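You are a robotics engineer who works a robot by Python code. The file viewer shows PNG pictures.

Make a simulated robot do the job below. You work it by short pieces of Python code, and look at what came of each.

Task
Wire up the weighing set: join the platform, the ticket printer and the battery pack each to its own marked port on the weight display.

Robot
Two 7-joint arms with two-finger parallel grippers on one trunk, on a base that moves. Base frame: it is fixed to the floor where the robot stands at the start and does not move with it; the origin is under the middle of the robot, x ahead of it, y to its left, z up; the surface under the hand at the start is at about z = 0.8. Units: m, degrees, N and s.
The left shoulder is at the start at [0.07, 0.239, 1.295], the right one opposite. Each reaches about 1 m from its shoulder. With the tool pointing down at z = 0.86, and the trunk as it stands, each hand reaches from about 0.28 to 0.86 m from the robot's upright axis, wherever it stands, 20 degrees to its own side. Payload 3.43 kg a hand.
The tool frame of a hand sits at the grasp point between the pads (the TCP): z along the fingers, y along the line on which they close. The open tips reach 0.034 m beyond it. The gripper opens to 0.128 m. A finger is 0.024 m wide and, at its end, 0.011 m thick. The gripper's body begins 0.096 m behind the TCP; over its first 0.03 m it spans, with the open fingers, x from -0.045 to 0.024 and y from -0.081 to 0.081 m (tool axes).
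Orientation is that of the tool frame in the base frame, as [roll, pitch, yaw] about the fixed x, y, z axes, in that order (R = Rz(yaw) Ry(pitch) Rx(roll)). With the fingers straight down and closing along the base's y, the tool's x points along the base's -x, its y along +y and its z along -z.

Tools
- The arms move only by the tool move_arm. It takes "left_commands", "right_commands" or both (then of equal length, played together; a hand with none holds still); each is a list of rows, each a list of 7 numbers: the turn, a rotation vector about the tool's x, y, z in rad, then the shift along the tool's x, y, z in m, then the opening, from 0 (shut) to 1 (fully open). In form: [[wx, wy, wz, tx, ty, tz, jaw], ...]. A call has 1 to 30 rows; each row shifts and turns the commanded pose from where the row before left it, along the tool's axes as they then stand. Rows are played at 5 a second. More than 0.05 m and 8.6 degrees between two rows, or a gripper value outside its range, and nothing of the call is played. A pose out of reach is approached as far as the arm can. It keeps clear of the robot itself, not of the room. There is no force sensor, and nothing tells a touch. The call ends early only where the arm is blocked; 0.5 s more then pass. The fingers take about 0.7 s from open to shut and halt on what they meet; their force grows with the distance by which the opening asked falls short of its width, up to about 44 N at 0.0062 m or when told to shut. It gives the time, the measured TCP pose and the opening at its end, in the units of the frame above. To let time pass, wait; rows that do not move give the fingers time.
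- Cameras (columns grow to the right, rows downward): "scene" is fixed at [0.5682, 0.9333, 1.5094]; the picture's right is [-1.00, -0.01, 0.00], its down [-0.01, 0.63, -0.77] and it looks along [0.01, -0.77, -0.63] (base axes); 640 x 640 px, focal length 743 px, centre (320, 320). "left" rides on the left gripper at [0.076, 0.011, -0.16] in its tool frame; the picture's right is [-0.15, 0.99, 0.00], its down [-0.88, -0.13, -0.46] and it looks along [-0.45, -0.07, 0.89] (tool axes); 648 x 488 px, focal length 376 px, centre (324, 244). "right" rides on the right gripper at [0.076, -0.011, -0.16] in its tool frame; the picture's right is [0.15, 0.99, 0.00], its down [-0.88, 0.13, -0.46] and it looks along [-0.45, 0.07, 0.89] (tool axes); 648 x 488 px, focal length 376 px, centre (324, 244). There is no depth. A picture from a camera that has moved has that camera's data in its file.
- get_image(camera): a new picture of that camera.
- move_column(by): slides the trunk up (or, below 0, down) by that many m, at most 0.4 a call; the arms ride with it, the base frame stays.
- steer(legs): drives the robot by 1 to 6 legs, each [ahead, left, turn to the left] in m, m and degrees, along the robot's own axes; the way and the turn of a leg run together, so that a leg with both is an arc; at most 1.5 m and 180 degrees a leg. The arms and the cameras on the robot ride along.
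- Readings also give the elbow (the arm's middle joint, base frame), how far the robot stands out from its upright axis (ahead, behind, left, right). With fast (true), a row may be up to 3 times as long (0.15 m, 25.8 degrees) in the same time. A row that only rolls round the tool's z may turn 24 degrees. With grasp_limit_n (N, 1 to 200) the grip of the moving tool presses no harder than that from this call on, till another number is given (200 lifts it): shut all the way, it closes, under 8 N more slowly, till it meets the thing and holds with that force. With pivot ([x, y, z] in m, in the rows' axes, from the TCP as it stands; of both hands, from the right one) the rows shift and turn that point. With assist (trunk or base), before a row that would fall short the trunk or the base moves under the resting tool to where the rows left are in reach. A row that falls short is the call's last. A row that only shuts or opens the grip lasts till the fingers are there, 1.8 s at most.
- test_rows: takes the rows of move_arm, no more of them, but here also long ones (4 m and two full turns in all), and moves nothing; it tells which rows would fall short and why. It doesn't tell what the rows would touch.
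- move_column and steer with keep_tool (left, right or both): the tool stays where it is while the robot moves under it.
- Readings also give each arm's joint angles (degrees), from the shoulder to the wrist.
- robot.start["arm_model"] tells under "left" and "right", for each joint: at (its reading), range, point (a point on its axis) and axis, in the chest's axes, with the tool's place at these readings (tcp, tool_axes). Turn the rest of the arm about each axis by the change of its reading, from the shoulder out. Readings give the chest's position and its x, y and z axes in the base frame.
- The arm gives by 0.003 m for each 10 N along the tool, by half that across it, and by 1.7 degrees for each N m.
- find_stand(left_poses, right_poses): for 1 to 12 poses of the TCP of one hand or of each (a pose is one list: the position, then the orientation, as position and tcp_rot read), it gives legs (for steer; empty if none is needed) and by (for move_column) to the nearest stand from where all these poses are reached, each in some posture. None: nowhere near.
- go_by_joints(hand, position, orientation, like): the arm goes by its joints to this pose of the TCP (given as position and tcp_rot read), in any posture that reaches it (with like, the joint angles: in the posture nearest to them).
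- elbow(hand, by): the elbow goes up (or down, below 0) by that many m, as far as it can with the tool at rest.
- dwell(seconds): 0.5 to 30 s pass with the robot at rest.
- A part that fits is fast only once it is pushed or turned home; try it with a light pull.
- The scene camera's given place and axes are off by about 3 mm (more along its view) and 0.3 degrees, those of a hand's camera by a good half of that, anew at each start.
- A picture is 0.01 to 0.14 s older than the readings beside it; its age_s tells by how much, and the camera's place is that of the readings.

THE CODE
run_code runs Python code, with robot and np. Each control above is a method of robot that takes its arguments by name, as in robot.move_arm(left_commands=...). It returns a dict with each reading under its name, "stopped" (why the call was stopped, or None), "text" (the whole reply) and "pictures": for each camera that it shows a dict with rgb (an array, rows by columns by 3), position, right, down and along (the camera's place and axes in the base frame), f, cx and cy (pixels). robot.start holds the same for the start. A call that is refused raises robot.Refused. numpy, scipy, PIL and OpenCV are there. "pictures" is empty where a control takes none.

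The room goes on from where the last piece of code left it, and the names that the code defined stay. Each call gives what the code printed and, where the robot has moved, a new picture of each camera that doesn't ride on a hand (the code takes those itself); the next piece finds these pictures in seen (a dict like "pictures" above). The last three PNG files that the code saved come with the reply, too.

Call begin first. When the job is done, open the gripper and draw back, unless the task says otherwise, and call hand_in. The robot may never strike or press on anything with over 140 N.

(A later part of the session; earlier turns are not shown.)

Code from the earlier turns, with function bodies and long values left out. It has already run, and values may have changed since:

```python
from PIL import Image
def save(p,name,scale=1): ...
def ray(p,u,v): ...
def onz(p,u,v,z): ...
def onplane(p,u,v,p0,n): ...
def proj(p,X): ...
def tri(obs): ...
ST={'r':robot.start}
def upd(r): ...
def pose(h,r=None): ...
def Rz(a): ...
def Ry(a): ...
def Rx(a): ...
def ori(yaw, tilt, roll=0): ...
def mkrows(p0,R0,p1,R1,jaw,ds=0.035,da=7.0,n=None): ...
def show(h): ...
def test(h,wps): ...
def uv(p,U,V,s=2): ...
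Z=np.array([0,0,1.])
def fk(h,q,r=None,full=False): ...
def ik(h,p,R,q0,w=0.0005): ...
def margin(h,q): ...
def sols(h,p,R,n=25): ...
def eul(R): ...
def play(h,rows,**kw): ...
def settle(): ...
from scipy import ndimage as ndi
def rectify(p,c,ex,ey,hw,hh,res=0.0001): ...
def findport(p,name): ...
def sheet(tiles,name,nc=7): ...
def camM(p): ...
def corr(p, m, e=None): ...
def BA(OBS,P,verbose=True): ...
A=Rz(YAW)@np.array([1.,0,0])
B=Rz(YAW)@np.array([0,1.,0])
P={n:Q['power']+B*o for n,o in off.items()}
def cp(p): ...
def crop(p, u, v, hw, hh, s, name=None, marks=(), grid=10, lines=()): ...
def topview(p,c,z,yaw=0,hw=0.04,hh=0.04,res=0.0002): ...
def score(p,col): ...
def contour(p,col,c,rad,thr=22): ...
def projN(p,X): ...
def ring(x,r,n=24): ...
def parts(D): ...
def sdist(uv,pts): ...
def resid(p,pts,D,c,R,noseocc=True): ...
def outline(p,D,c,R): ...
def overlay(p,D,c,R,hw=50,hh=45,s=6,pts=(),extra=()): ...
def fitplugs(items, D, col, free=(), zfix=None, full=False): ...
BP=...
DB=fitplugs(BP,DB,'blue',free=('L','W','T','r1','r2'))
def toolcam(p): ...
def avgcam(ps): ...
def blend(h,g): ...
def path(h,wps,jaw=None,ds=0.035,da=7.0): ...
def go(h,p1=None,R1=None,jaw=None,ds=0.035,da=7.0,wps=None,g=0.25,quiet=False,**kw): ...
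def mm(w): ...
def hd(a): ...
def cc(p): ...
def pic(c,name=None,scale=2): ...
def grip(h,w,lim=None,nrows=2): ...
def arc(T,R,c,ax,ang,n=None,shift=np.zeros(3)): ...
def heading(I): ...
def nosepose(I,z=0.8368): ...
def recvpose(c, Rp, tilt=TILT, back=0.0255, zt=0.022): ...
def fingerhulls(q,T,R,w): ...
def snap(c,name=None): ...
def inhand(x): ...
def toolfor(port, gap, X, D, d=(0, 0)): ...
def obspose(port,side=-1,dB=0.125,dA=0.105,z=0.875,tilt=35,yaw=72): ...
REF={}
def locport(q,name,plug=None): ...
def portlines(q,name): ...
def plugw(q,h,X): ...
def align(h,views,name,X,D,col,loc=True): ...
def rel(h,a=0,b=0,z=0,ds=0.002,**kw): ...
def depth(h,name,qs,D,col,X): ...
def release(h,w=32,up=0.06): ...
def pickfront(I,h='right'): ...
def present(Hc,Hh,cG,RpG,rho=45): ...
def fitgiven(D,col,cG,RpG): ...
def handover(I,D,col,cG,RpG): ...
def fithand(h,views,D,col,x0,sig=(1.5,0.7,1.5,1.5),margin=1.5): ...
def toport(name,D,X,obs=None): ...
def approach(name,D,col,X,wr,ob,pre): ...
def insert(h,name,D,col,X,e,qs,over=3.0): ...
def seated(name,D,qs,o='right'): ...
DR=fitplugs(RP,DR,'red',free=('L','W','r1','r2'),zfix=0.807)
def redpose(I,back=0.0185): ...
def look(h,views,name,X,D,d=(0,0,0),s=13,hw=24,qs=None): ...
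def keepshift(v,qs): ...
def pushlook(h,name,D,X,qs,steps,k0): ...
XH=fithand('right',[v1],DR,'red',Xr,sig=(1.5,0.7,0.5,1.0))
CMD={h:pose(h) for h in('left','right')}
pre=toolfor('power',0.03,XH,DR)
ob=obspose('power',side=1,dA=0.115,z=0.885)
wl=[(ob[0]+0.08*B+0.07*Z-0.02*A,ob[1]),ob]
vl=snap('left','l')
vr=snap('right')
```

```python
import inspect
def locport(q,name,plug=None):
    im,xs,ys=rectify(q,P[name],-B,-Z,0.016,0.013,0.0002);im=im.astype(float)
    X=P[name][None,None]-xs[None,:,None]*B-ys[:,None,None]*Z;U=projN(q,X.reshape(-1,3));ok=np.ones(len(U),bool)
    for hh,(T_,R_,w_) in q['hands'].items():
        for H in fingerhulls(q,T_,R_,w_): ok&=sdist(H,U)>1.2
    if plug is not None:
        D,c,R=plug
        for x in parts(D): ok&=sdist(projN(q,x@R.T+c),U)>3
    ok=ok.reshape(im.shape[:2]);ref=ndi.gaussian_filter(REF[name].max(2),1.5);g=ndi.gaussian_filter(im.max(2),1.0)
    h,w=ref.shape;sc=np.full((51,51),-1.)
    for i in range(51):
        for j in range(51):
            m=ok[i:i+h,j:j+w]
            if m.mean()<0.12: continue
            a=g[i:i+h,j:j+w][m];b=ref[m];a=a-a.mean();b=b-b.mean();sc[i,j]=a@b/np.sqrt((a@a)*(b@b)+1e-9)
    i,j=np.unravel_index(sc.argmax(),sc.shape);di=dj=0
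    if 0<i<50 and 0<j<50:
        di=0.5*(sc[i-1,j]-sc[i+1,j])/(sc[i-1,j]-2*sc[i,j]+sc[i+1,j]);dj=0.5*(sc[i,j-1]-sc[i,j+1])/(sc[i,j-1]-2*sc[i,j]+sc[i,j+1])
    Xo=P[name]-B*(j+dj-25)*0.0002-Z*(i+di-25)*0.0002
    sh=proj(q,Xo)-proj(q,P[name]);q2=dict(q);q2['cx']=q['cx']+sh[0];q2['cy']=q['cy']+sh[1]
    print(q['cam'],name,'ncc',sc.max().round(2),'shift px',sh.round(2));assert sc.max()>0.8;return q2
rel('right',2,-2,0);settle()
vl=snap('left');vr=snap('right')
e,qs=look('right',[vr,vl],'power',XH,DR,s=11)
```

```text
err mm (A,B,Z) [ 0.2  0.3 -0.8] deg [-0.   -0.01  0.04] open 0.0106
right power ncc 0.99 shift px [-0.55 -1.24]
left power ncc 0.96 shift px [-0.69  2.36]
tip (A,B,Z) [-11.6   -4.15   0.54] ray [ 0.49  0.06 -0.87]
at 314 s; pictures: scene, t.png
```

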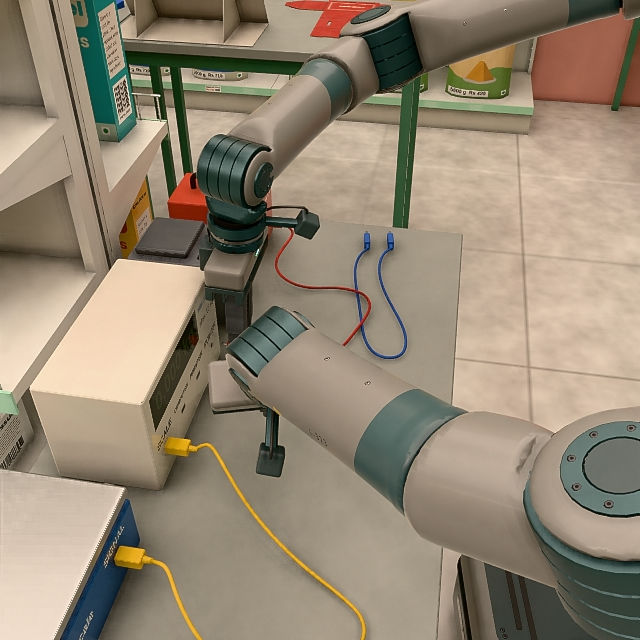

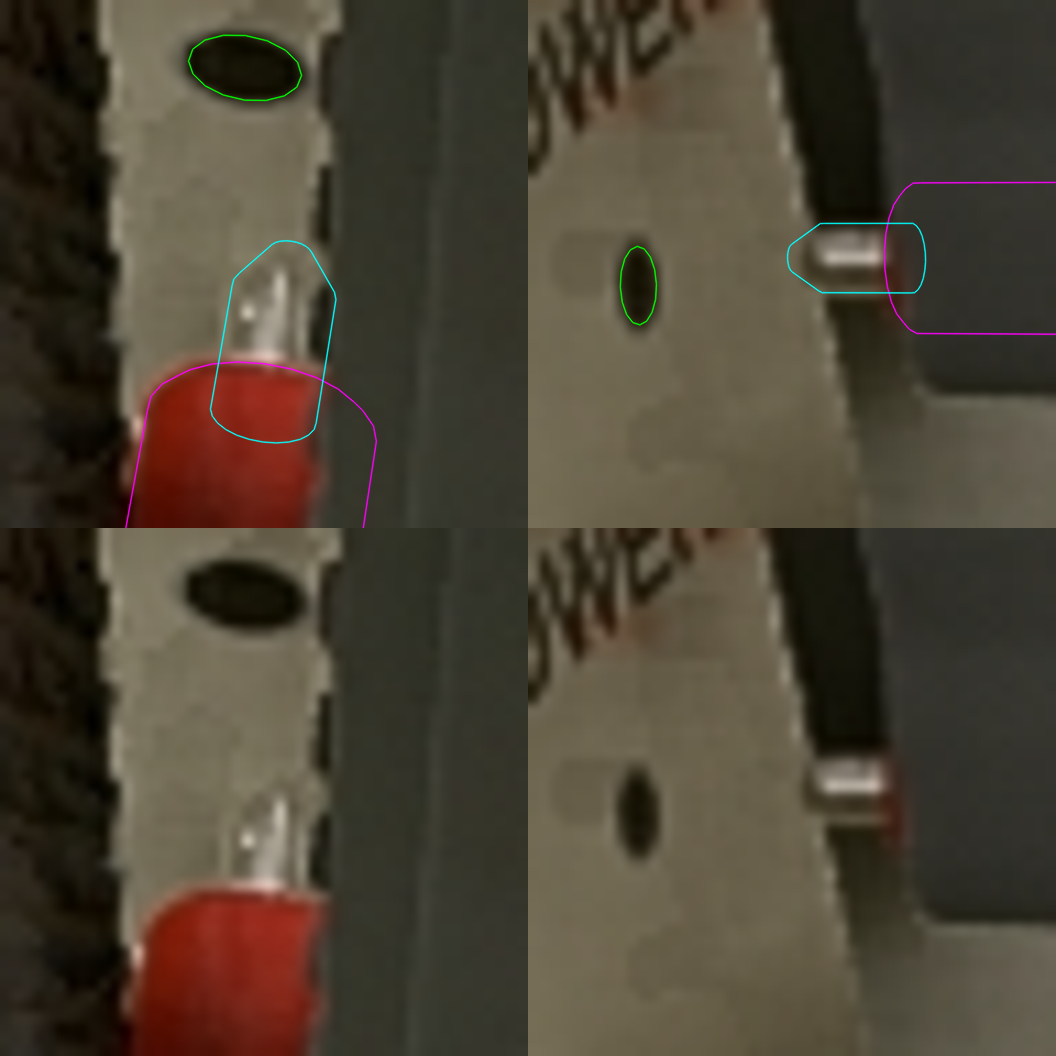

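```python
rel('right',6.6,4.15,-0.2,ds=0.002);settle()
vl=snap('left');vr=snap('right');c0,R0=plugw(vr,'right',XH)
q2=[keepshift(vr,qs),locport(vl,'power',(DR,c0,R0))]
e2,_=look('right',[vr,vl],'power',XH,DR,d=(0.4,),s=11,qs=q2)
Image.open('t.png').save('c.png')
kc=pushlook('right','power',DR,XH,q2,(8,3.5),-15.0)
```

```text
err mm (A,B,Z) [0.  0.4 1.5] deg [-0.   -0.01  0.04] open 0.0106
left power ncc 0.95 shift px [-0.71  2.27]
tip (A,B,Z) [-4.81  0.03 -0.01] ray [ 0.49  0.06 -0.87]
  err mm (A,B,Z) [-0.4 -0.3 -0.8] deg [0.02 0.09 0.14] open 0.0106
  err mm (A,B,Z) [-1.8  0.1  0.1] deg [-0.05  0.31  0.14] open 0.0106
at 319 s; pictures: scene, c.png, t.png
```

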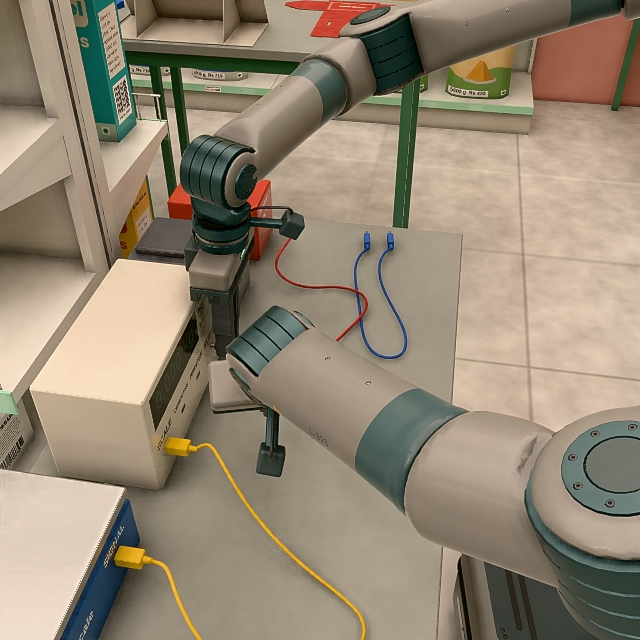

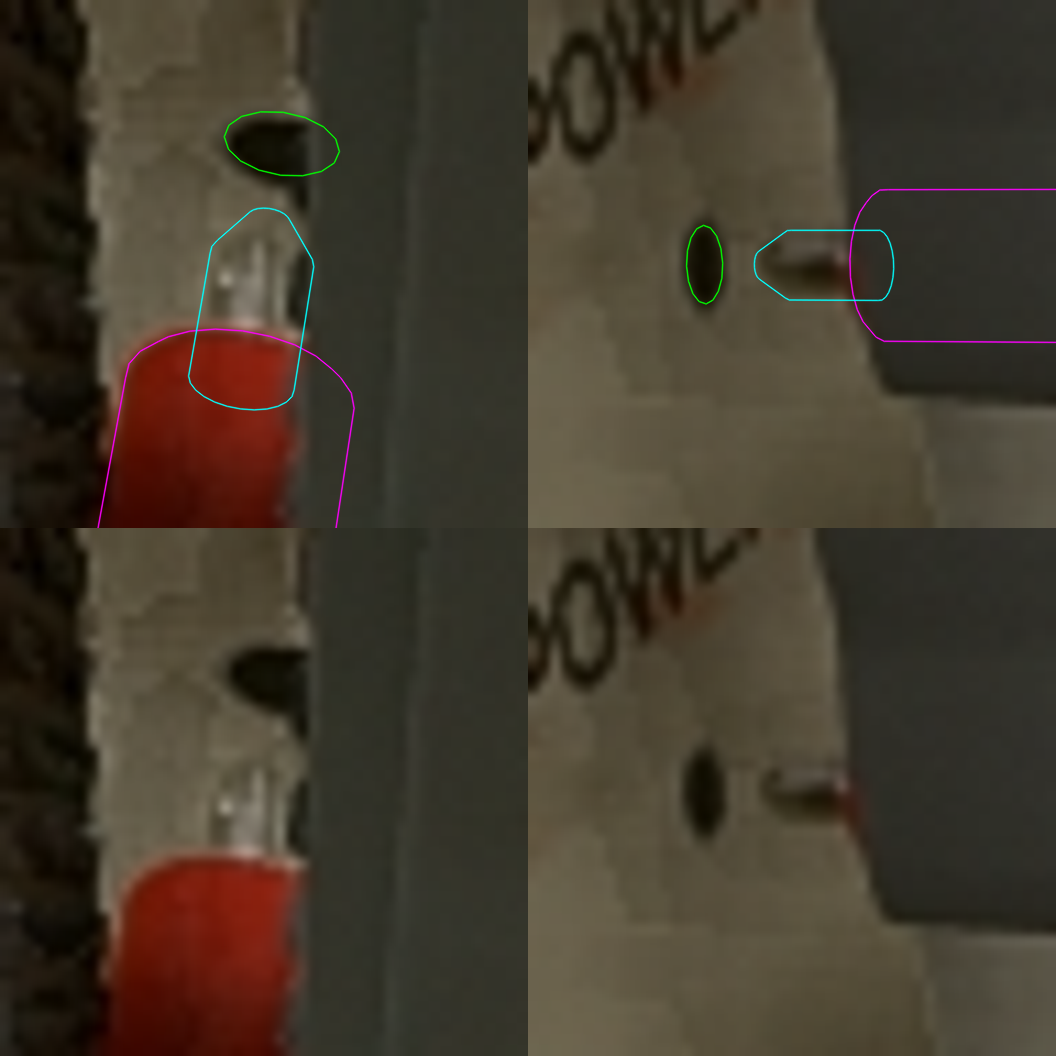

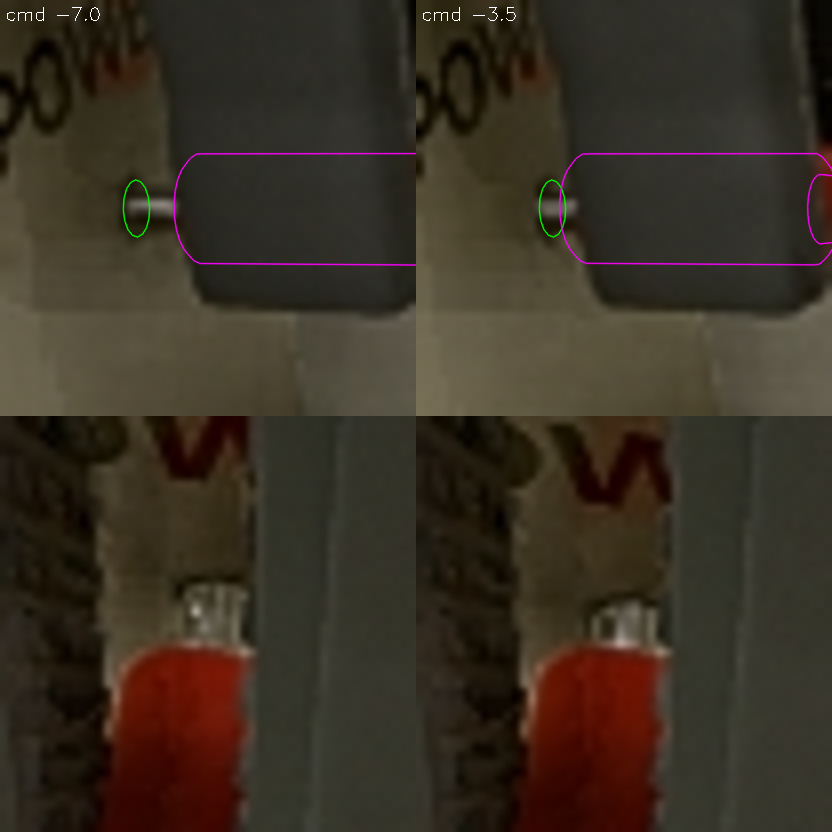

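```python
kc=pushlook('right','power',DR,XH,q2,(4,2.5,1.5,1.2),kc)
```

```text
err mm (A,B,Z) [-3.8 -0.6  1.4] deg [0.   0.6  0.04] open 0.0106
  err mm (A,B,Z) [-3.  -0.8 -0.5] deg [-0.1   0.62  0.03] open 0.0106
  err mm (A,B,Z) [-4.3 -0.9 -0.5] deg [-0.12  0.52  0.13] open 0.0106
  err mm (A,B,Z) [-5.2 -0.9 -0.5] deg [0.02 0.7  0.24] open 0.0106
at 324 s; pictures: scene, t.png
```

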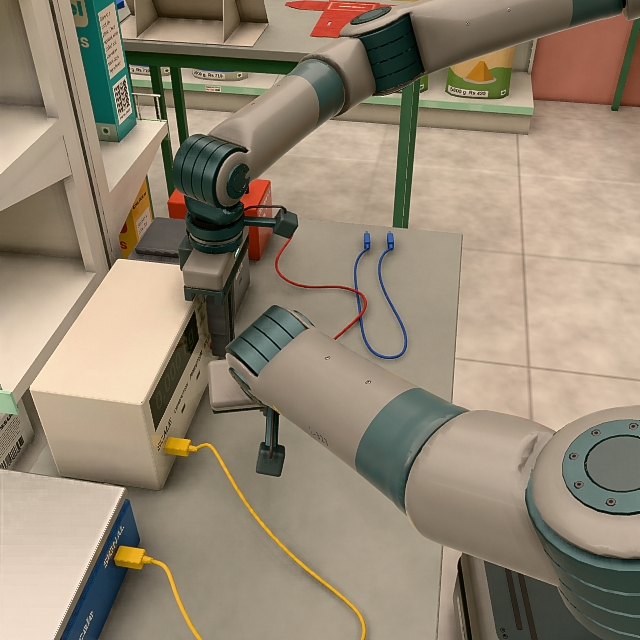

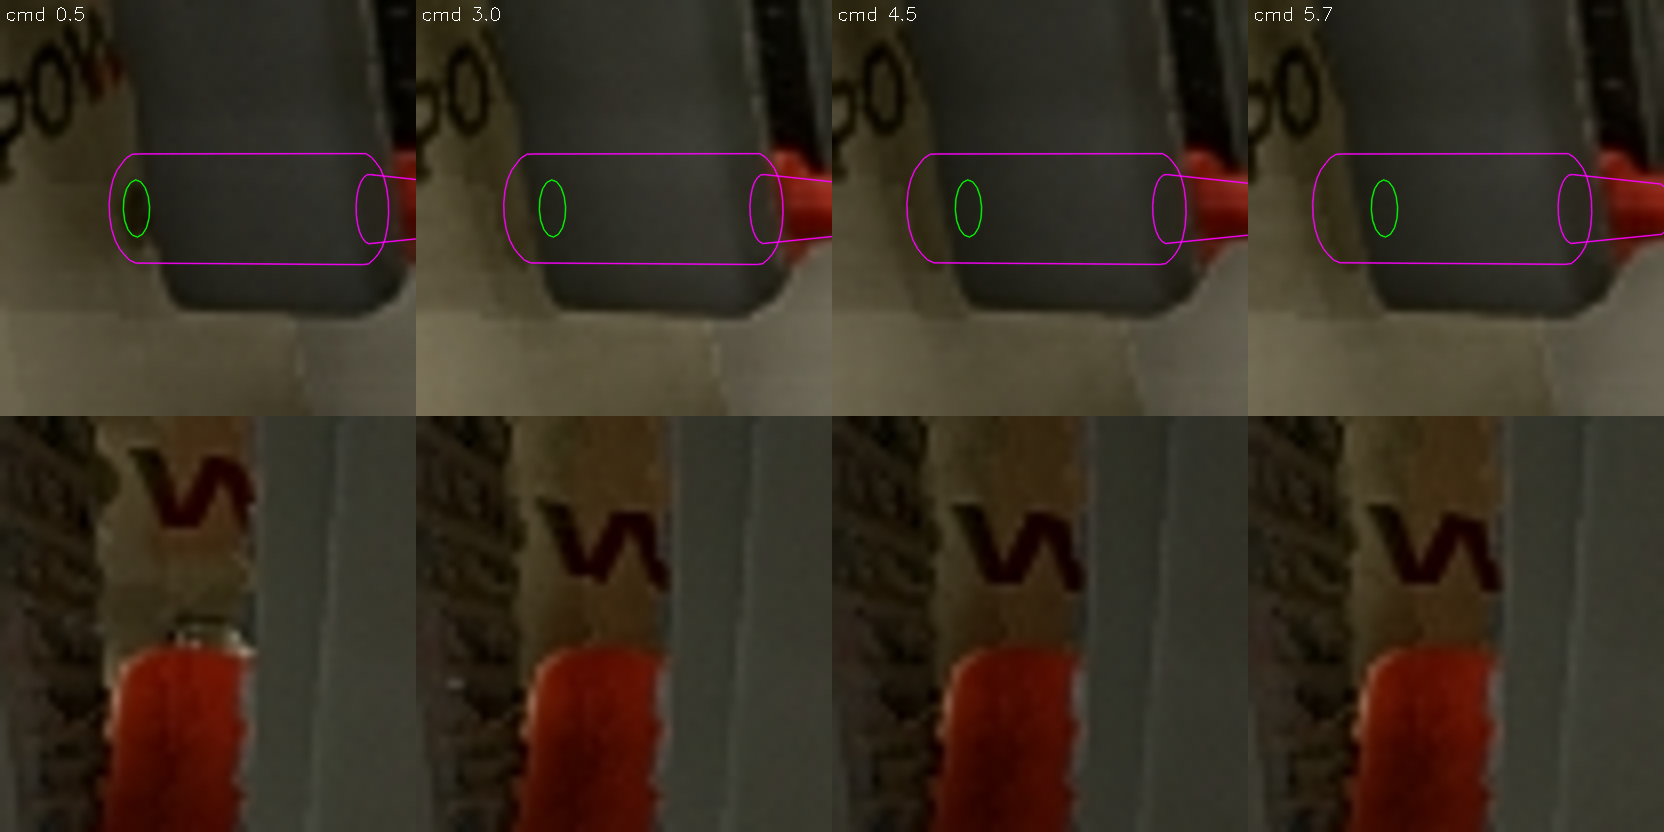

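```python
kc=pushlook('right','power',DR,XH,q2,(-4.7,-1.7,4.5,-2.6),kc)
release('right',26,0.08)
a=seated('power',DR,q2,'left');Image.fromarray(a).save('c.png');vl=snap('left','l')
```

```text
err mm (A,B,Z) [-0.6  0.3 -0.6] deg [-0.07  0.21  0.04] open 0.0106
  err mm (A,B,Z) [ 0.9  0.2 -0.8] deg [-0.03 -0.2   0.04] open 0.0106
  err mm (A,B,Z) [-3.4  0.2 -0.6] deg [-0.05  0.31  0.24] open 0.0106
  err mm (A,B,Z) [-0.8  0.3 -0.7] deg [-0.05  0.31  0.04] open 0.0106
opening 0.0258
right [0.6916, 0.185, 0.9537] [-179.9, 2.6, 170.4] open 0.0258 j [75.1, 10.6, -81.5, 76.5, 71.6, -91.2, 73.8] elb [0.5004, -0.1052, 1.1919] t 334.1
  err mm (A,B,Z) [ 1.  -0.5 -0.7] deg [-0.05  0.31  0.04] open 0.0258
at 334 s; pictures: scene, t.png, c.png, l.png
```

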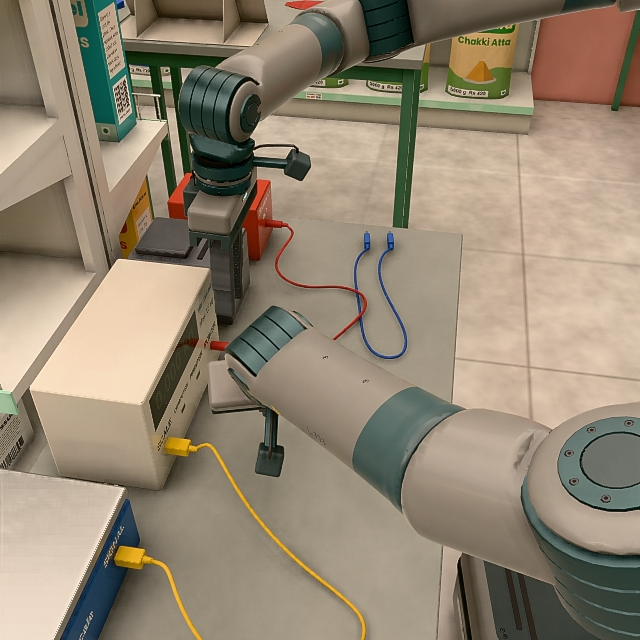

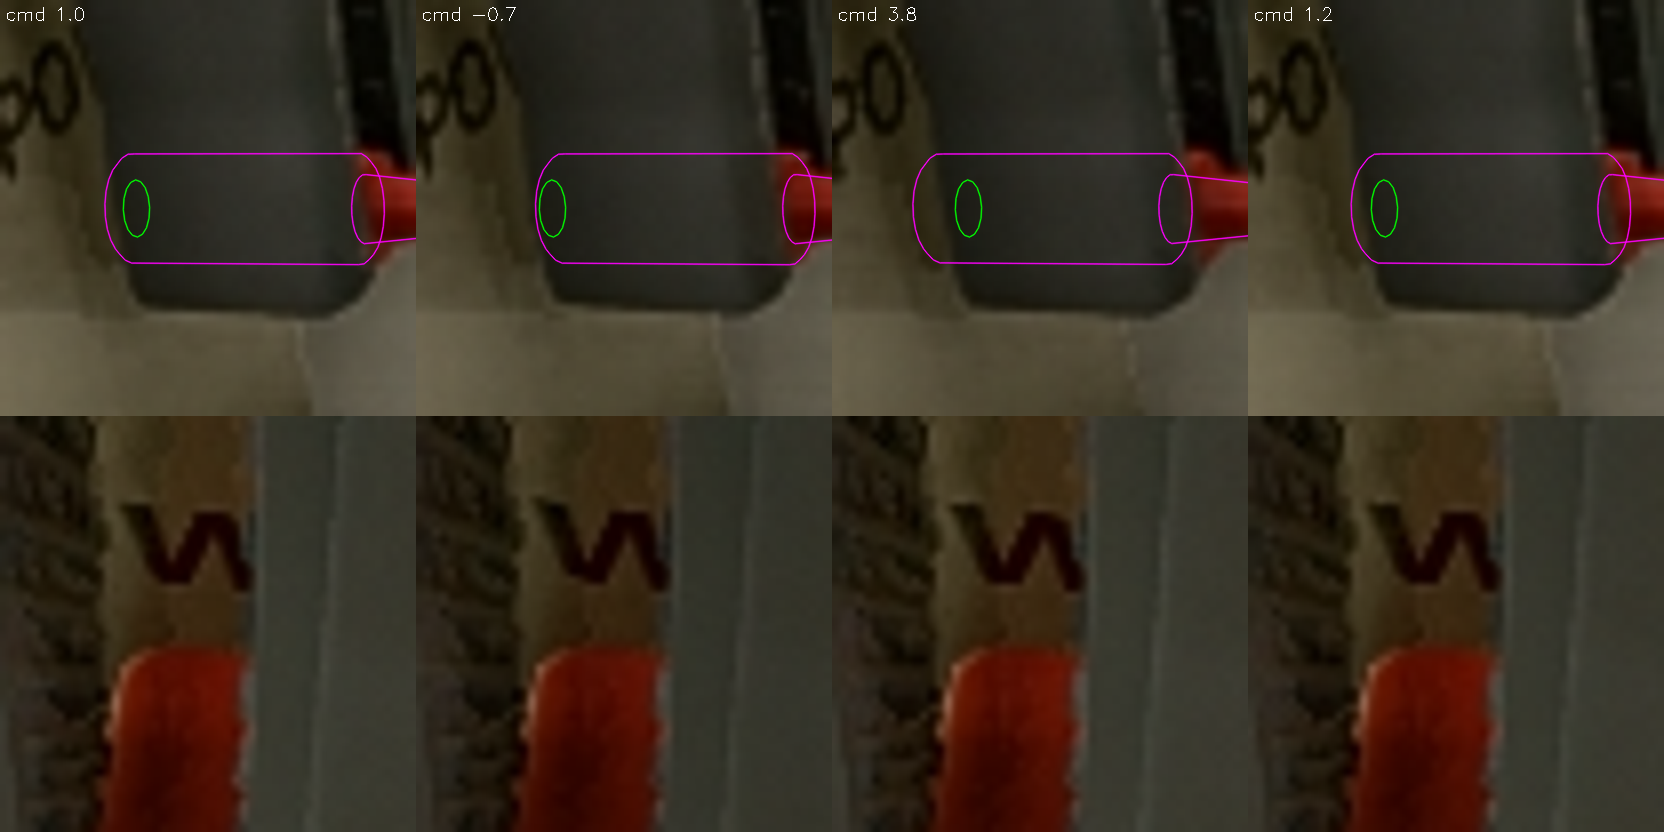

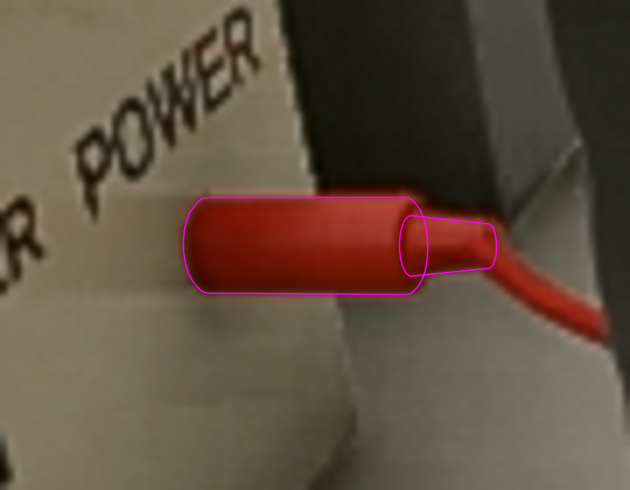

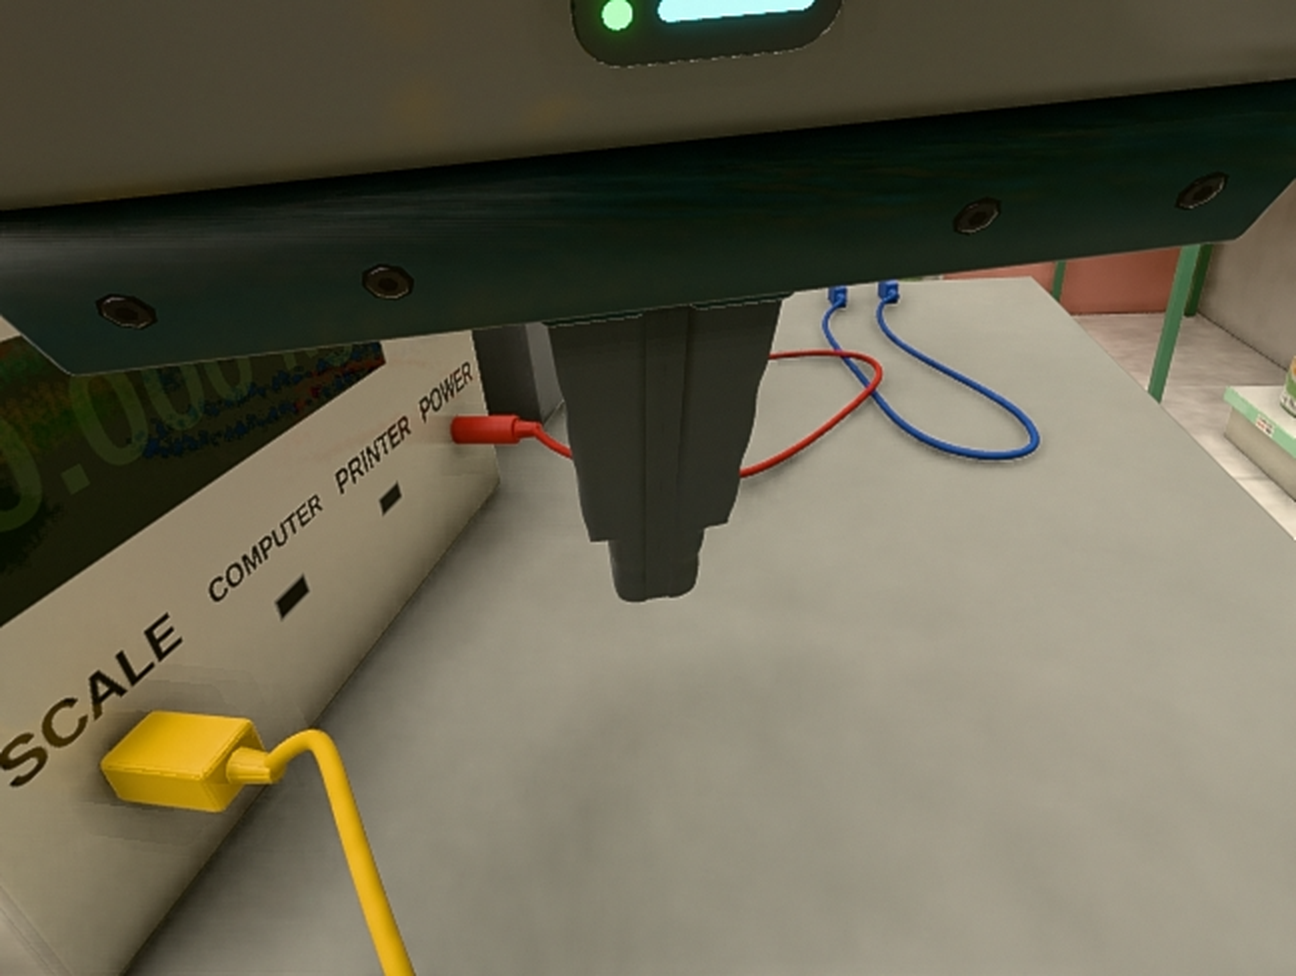

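```python
go('left',wps=[(CMD['left'][0]+0.08*Z+0.05*B-0.03*A,None),([0.58,0.62,1.01],ori(-35,10))],jaw=mm(36))
go('right',wps=[(CMD['right'][0]-0.06*A+0.04*Z,None),([0.52,0.03,1.02],ori(20,0))])
r=upd(robot.steer(legs=[[-0.012,-0.145,0]]));print(r['robot x, y, heading'],r['stopped'])
CMD={h:pose(h) for h in('left','right')};show('right');show('left')
q0=np.array(ST['r']['right_joint angles'])
tp=np.array([0.50,-0.14,1.02]);tR=ori(-80,0)
q,e=ik('right',tp,tR,[85,42,-92,120,-97,86,-20]);print(q,e)
for s in np.linspace(0,1,9):
    p,R,pts=fk('right',q0+(q-q0)*s,full=True);print(np.round(p,2),np.round(pts[3],2),np.round(pts[5],2),np.round(p+R@[0.076,0,-0.16],2))
```

```text
left [0.5794, 0.619, 1.0089] [-179.9, 10.1, 145.0] open 0.036 j [86.9, 71.2, -95.2, 108.4, 85.9, -72.5, 2.7] elb [0.2591, 0.8189, 1.287] t 336.9
  err mm (A,B,Z) [-0.4 -1.1 -1.1] deg [-0.14 -0.03 -0.02] open 0.036
right [0.5206, 0.03, 1.0197] [179.9, 0.1, -160.2] open 0.0258 j [74.8, 38.3, -77.9, 121.4, 80.9, -98.0, 61.2] elb [0.4297, -0.2973, 1.2129] t 339.3
  err mm (A,B,Z) [ 0.6  0.1 -0.3] deg [ 0.13 -0.06 -0.2 ] open 0.0258
[0.0022, 0.041, -0.4] None
right [0.507, -0.1144, 1.0188] [180.0, 0.0, -160.2] open 0.0258 j [74.9, 38.3, -78.0, 121.4, 81.0, -98.0, 61.3] elb [0.4197, -0.4436, 1.2121] t 341.4
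left [0.5664, 0.4766, 1.008] [-179.9, 10.0, 145.0] open 0.036 j [85.2, 71.3, -93.0, 108.3, 85.6, -73.3, 2.5] elb [0.2439, 0.6758, 1.2832] t 341.4
[ 85.674   42.5368 -92.1469 122.4936 -95.4255  87.4432 -20.0251] 4.780803442221461e-09
[ 0.5  -0.11  1.02] [ 0.42 -0.44  1.21] [ 0.5  -0.12  1.26] [ 0.43 -0.14  1.18]
[ 0.6  -0.05  1.06] [ 0.42 -0.44  1.22] [ 0.5  -0.12  1.26] [ 0.48 -0.13  1.15]
[0.66 0.02 1.14] [ 0.42 -0.45  1.23] [ 0.5  -0.12  1.26] [ 0.54 -0.11  1.16]
[0.64 0.07 1.23] [ 0.42 -0.45  1.24] [ 0.5  -0.12  1.26] [ 0.58 -0.09  1.19]
[0.56 0.1  1.27] [ 0.42 -0.45  1.24] [ 0.5  -0.13  1.26] [ 0.59 -0.07  1.23]
[0.47 0.1  1.23] [ 0.41 -0.46  1.25] [ 0.5  -0.13  1.26] [ 0.56 -0.04  1.26]
[0.42 0.06 1.15] [ 0.41 -0.46  1.26] [ 0.5  -0.13  1.26] [ 0.52 -0.03  1.26]
[ 0.44 -0.03  1.06] [ 0.41 -0.46  1.27] [ 0.5  -0.14  1.26] [ 0.49 -0.03  1.23]
[ 0.5  -0.14  1.02] [ 0.41 -0.47  1.27] [ 0.5  -0.14  1.26] [ 0.49 -0.07  1.18]
at 341 s; pictures: scene
```

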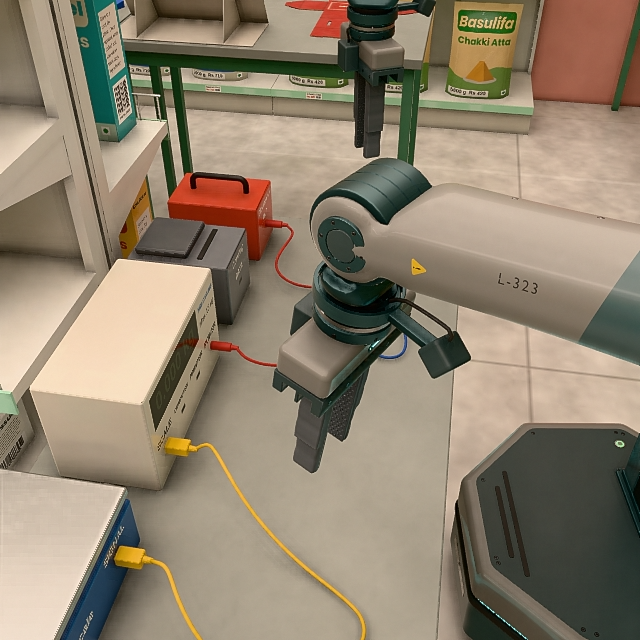

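```python
r=upd(robot.go_by_joints(hand='right',position=list(map(float,tp)),orientation=eul(tR),like=list(map(float,q))));show('right');print(r['stopped'])
CMD['right']=pose('right')
DB.update(L=27.2,W=16.5,T=8.9,lr=10,nl=10)
T,R=nosepose(BP[0])
go('right',wps=[(T+0.08*Z,R),(T+0.03*Z,R)],jaw=mm(28));settle();blend('right',0.4)
q=snap('right','r')
for I in BP: I['views']=[q];I['c'][2]=0.8082
fitplugs(BP,DB,'blue',zfix=0.8082);
sheet([overlay(q,DB,I['c'],I['R']) for I in BP],'t',2)
```

```text
right [0.5001, -0.1409, 1.0202] [-179.8, 0.0, 99.9] open 0.0258 j [84.9, 42.9, -91.0, 123.3, -95.6, 88.3, -19.5] elb [0.4052, -0.4671, 1.2696] t 347.6
None
right [0.5001, -0.1487, 0.8656] [180.0, 0.1, 91.5] open 0.0278 j [70.4, 41.8, -96.7, 116.1, -112.5, 79.2, -14.3] elb [0.3938, -0.4599, 1.1779] t 349.1
  err mm (A,B,Z) [ 0.9  0.5 -1.2] deg [-0.1  -0.    0.33] open 0.0278
rms 0.33 {}
[ 0.4988 -0.1473  0.8082] heading -89.46 elev 0.01 roll 88.78
[ 0.4585 -0.1475  0.8083] heading -89.92 elev -0.04 roll 90.41
at 350 s; pictures: scene, r.png, t.png
```

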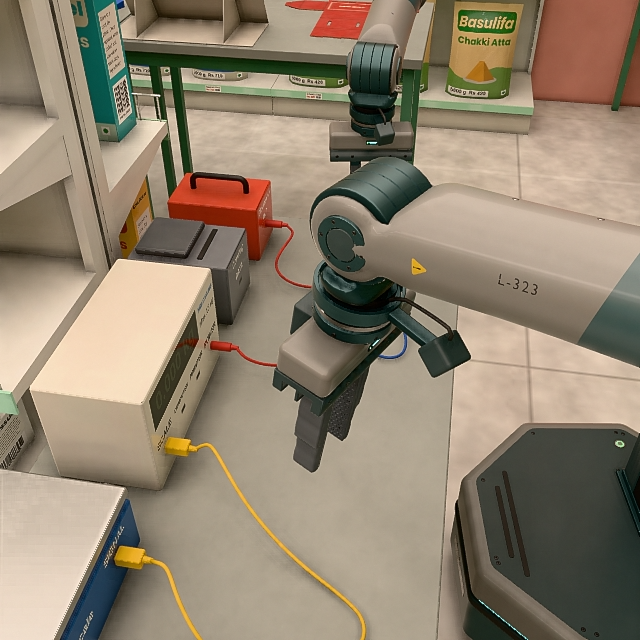

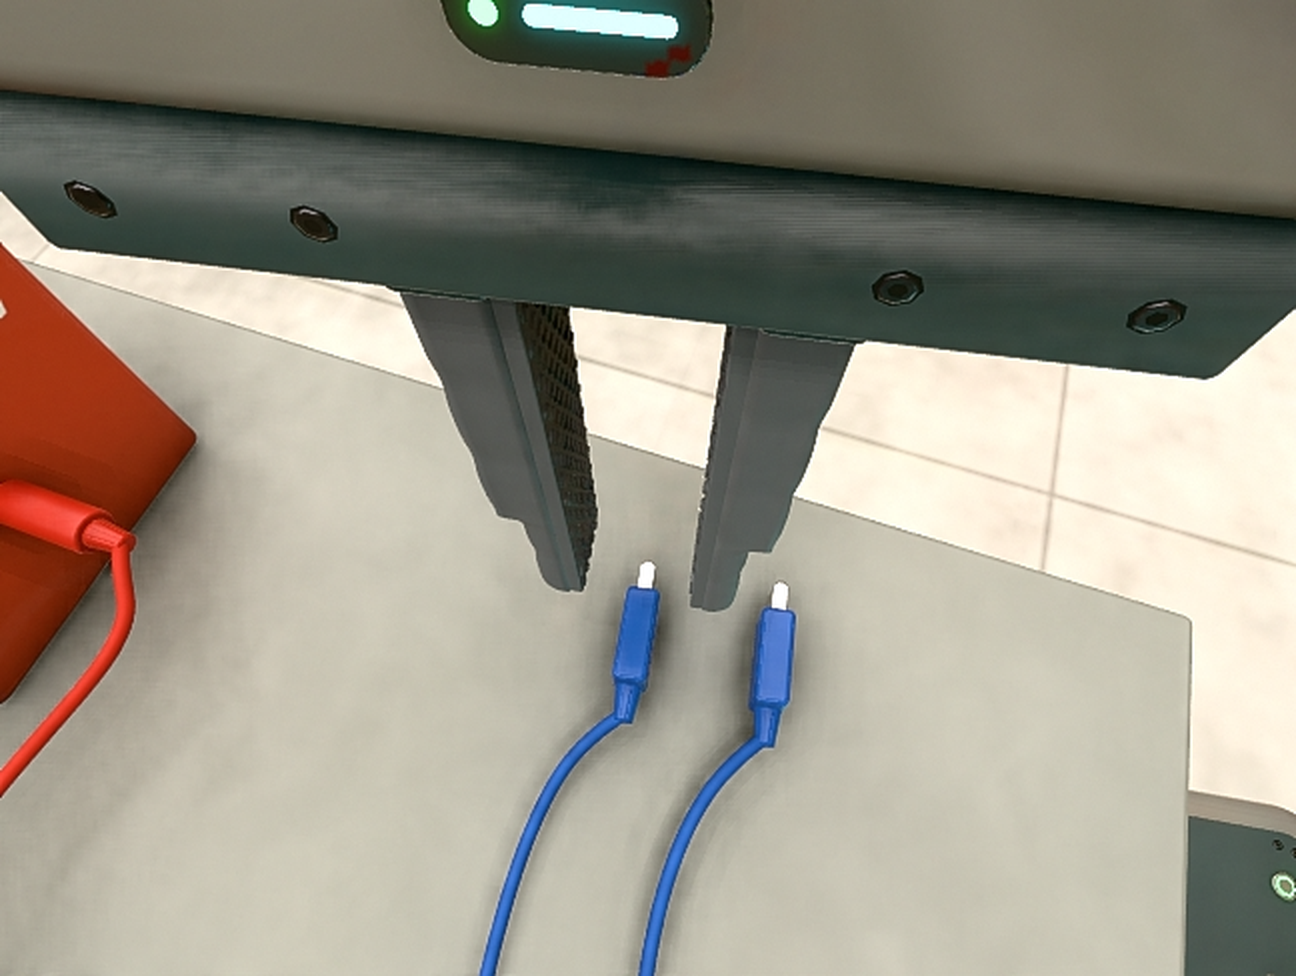

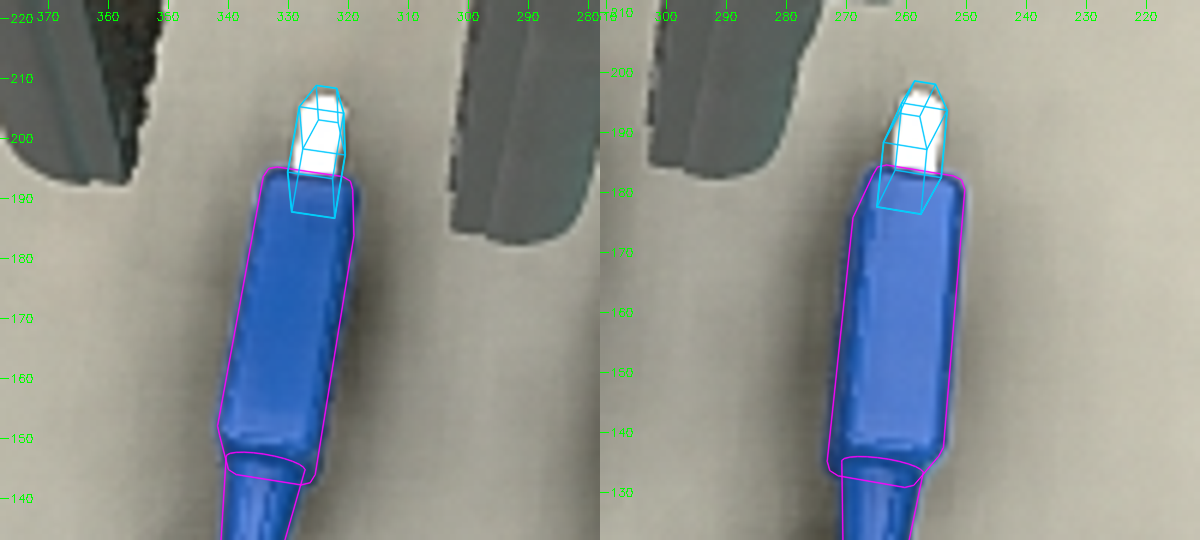

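```python
go('left',[0.53,0.25,0.98],ori(-85,20),jaw=1.0)
cG,RpG=pickfront(BP[0])
assert ST['r']['right_opening']>0.007
go('right',wps=[([0.49,-0.148,0.875],ori(-92,0)),([0.41,-0.135,0.90],ori(-105,0))],ds=0.008,da=3);settle()
vl=snap('left','l');vr=snap('right','r')
```

```text
left [0.5312, 0.2482, 0.9791] [-180.0, 20.0, 95.1] open 0.128 j [79.6, 55.5, -91.8, 118.3, 87.4, -65.1, -23.3] elb [0.3429, 0.6142, 1.2471] t 352.7
  err mm (A,B,Z) [ 1.5 -1.6 -0.9] deg [-0.   0.   0.1] open 0.128
right [0.4987, -0.15, 0.8367] [179.9, 0.2, 90.5] open 0.0278 j [68.4, 41.2, -98.3, 114.0, -115.0, 76.8, -13.8] elb [0.3926, -0.4567, 1.1656] t 354.6
  err mm (A,B,Z) [-0.2  0.3 -0.1] deg [-0.2  -0.1  -0.04] open 0.0278
opening 0.0087
  err mm (A,B,Z) [-0.3  0.1 -0.3] deg [ 0.15  0.03 -0.03] open 0.0087
right [0.411, -0.1335, 0.9003] [179.7, -0.1, 75.0] open 0.0087 j [69.2, 43.2, -95.6, 133.5, -115.2, 86.5, 16.9] elb [0.3848, -0.4717, 1.1731] t 360.8
  err mm (A,B,Z) [0.7 1.6 0.3] deg [ 0.02 -0.32 -0.  ] open 0.0087
at 361 s; pictures: scene, l.png, r.png
```

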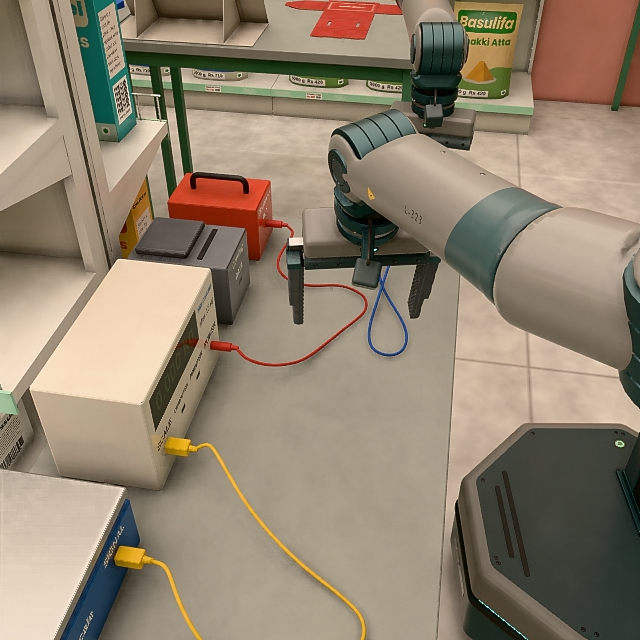

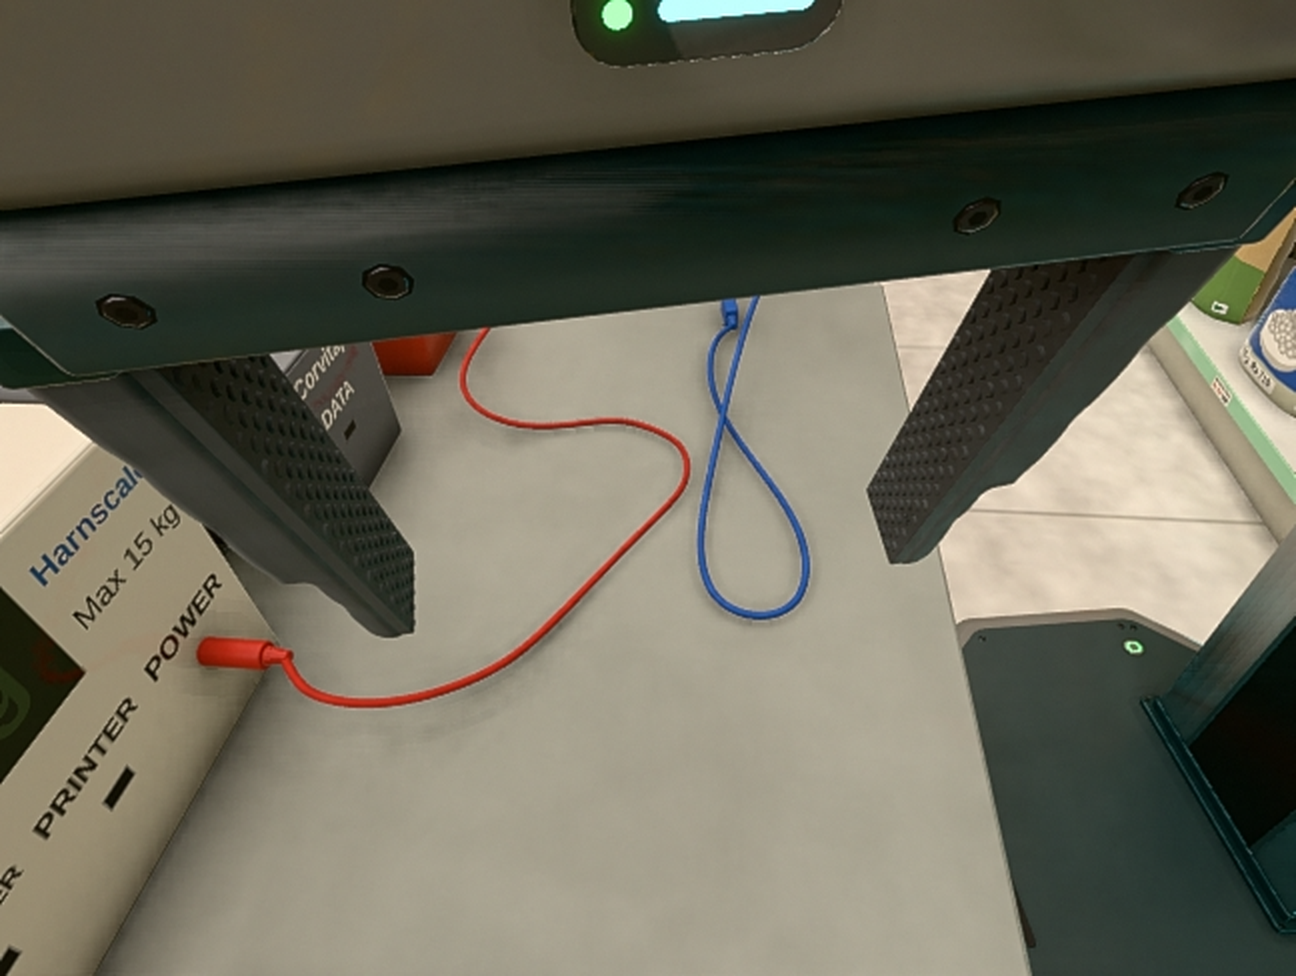

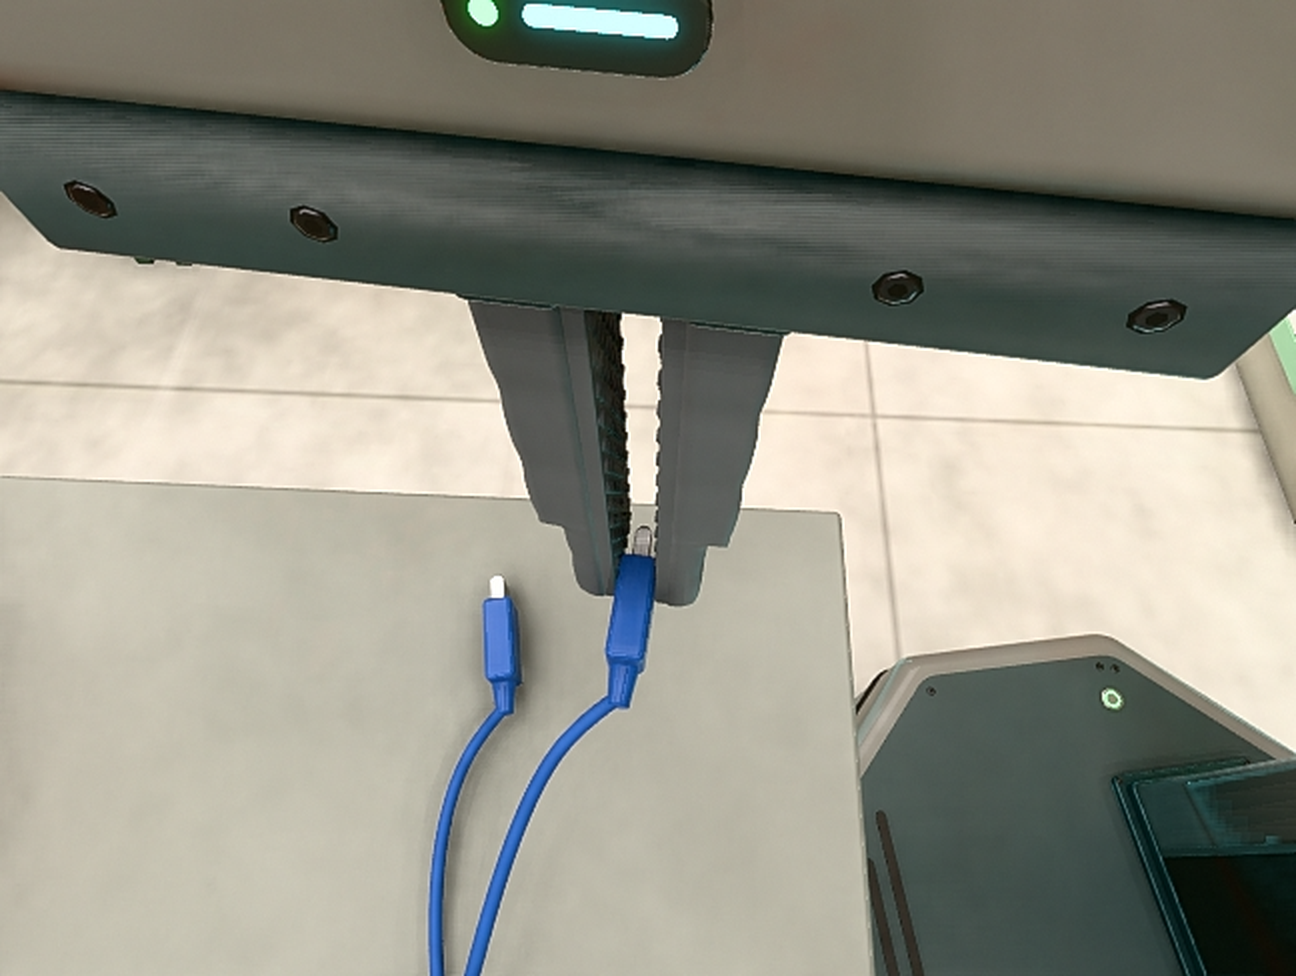

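```python
go('left',[0.60,0.38,1.05],ori(-35,10,-30),jaw=mm(36))
go('right',wps=[([0.42,-0.09,0.99],ori(-95,0)),([0.52,-0.05,1.0],ori(-70,0)),([0.58,0.03,0.985],ori(-45,0,15))],ds=0.012,da=4)
def present(Hc,Hh,cG,RpG,rho=45,up=0.0):
    RG=ori(Hh,0,rho);TG=Hc-RG@cG;Rp=RG@RpG@Rx(180);TT,RT=recvpose(Hc,Rp)
    assert 'every row' in test('left',[(TT-RT[:,2]*0.06,RT),(TT,RT)])['text']
    assert 'every row' in test('right',[(TG,RG)])['text']
    go('right',wps=[(CMD['right'][0]+up*Z,None),(TG,RG)],ds=0.012,da=4)
    go('left',wps=[(TT-RT[:,2]*0.10,RT),(TT-RT[:,2]*0.06,RT)],jaw=mm(36));settle();blend('left',0.3);blend('right',0.3)
present(np.array([0.585,0.12,0.95]),-35,cG,RpG)
I=fitgiven(DB,'blue',cG,RpG)
```

```text
left [0.5994, 0.3787, 1.0516] [-149.5, 8.7, 149.9] open 0.0357 j [84.1, 59.7, -88.1, 88.7, 118.1, -80.1, -6.8] elb [0.319, 0.6322, 1.2724] t 364.3
  err mm (A,B,Z) [-0.4 -1.4  1.6] deg [-0.13  0.01 -0.16] open 0.0357
right [0.5808, 0.0312, 0.9849] [165.0, 0.2, 134.6] open 0.0087 j [80.1, 24.2, -90.2, 109.8, -110.4, 77.8, -47.9] elb [0.4726, -0.3465, 1.2241] t 370.3
  err mm (A,B,Z) [ 0.6  1.3 -0.1] deg [-0.14 -0.14 -0.4 ] open 0.0087
every row is in reach
every row is in reach
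right [0.5744, 0.1033, 0.9715] [135.1, 0.1, 144.9] open 0.0087 j [67.6, 27.8, -88.5, 117.3, -140.7, 54.9, -47.2] elb [0.4394, -0.3712, 1.1444] t 372.7
  err mm (A,B,Z) [-1.7  1.3  1.3] deg [-0.14 -0.02 -0.1 ] open 0.0087
left [0.5854, 0.1874, 1.0076] [-134.6, 6.8, 152.0] open 0.0357 j [75.6, 46.0, -86.6, 91.7, 124.3, -67.6, 3.3] elb [0.3882, 0.5644, 1.2197] t 374.7
  err mm (A,B,Z) [ 0.6 -2.1  0.5] deg [ 0.15  0.21 -0.1 ] open 0.0357
expected [0.5843 0.1206 0.9506]
rms 0.53 {}
[0.5838 0.1209 0.9509] heading -35.36 elev 0.3 roll -45.58
at 375 s; pictures: scene, l.png, r.png, t.png
```

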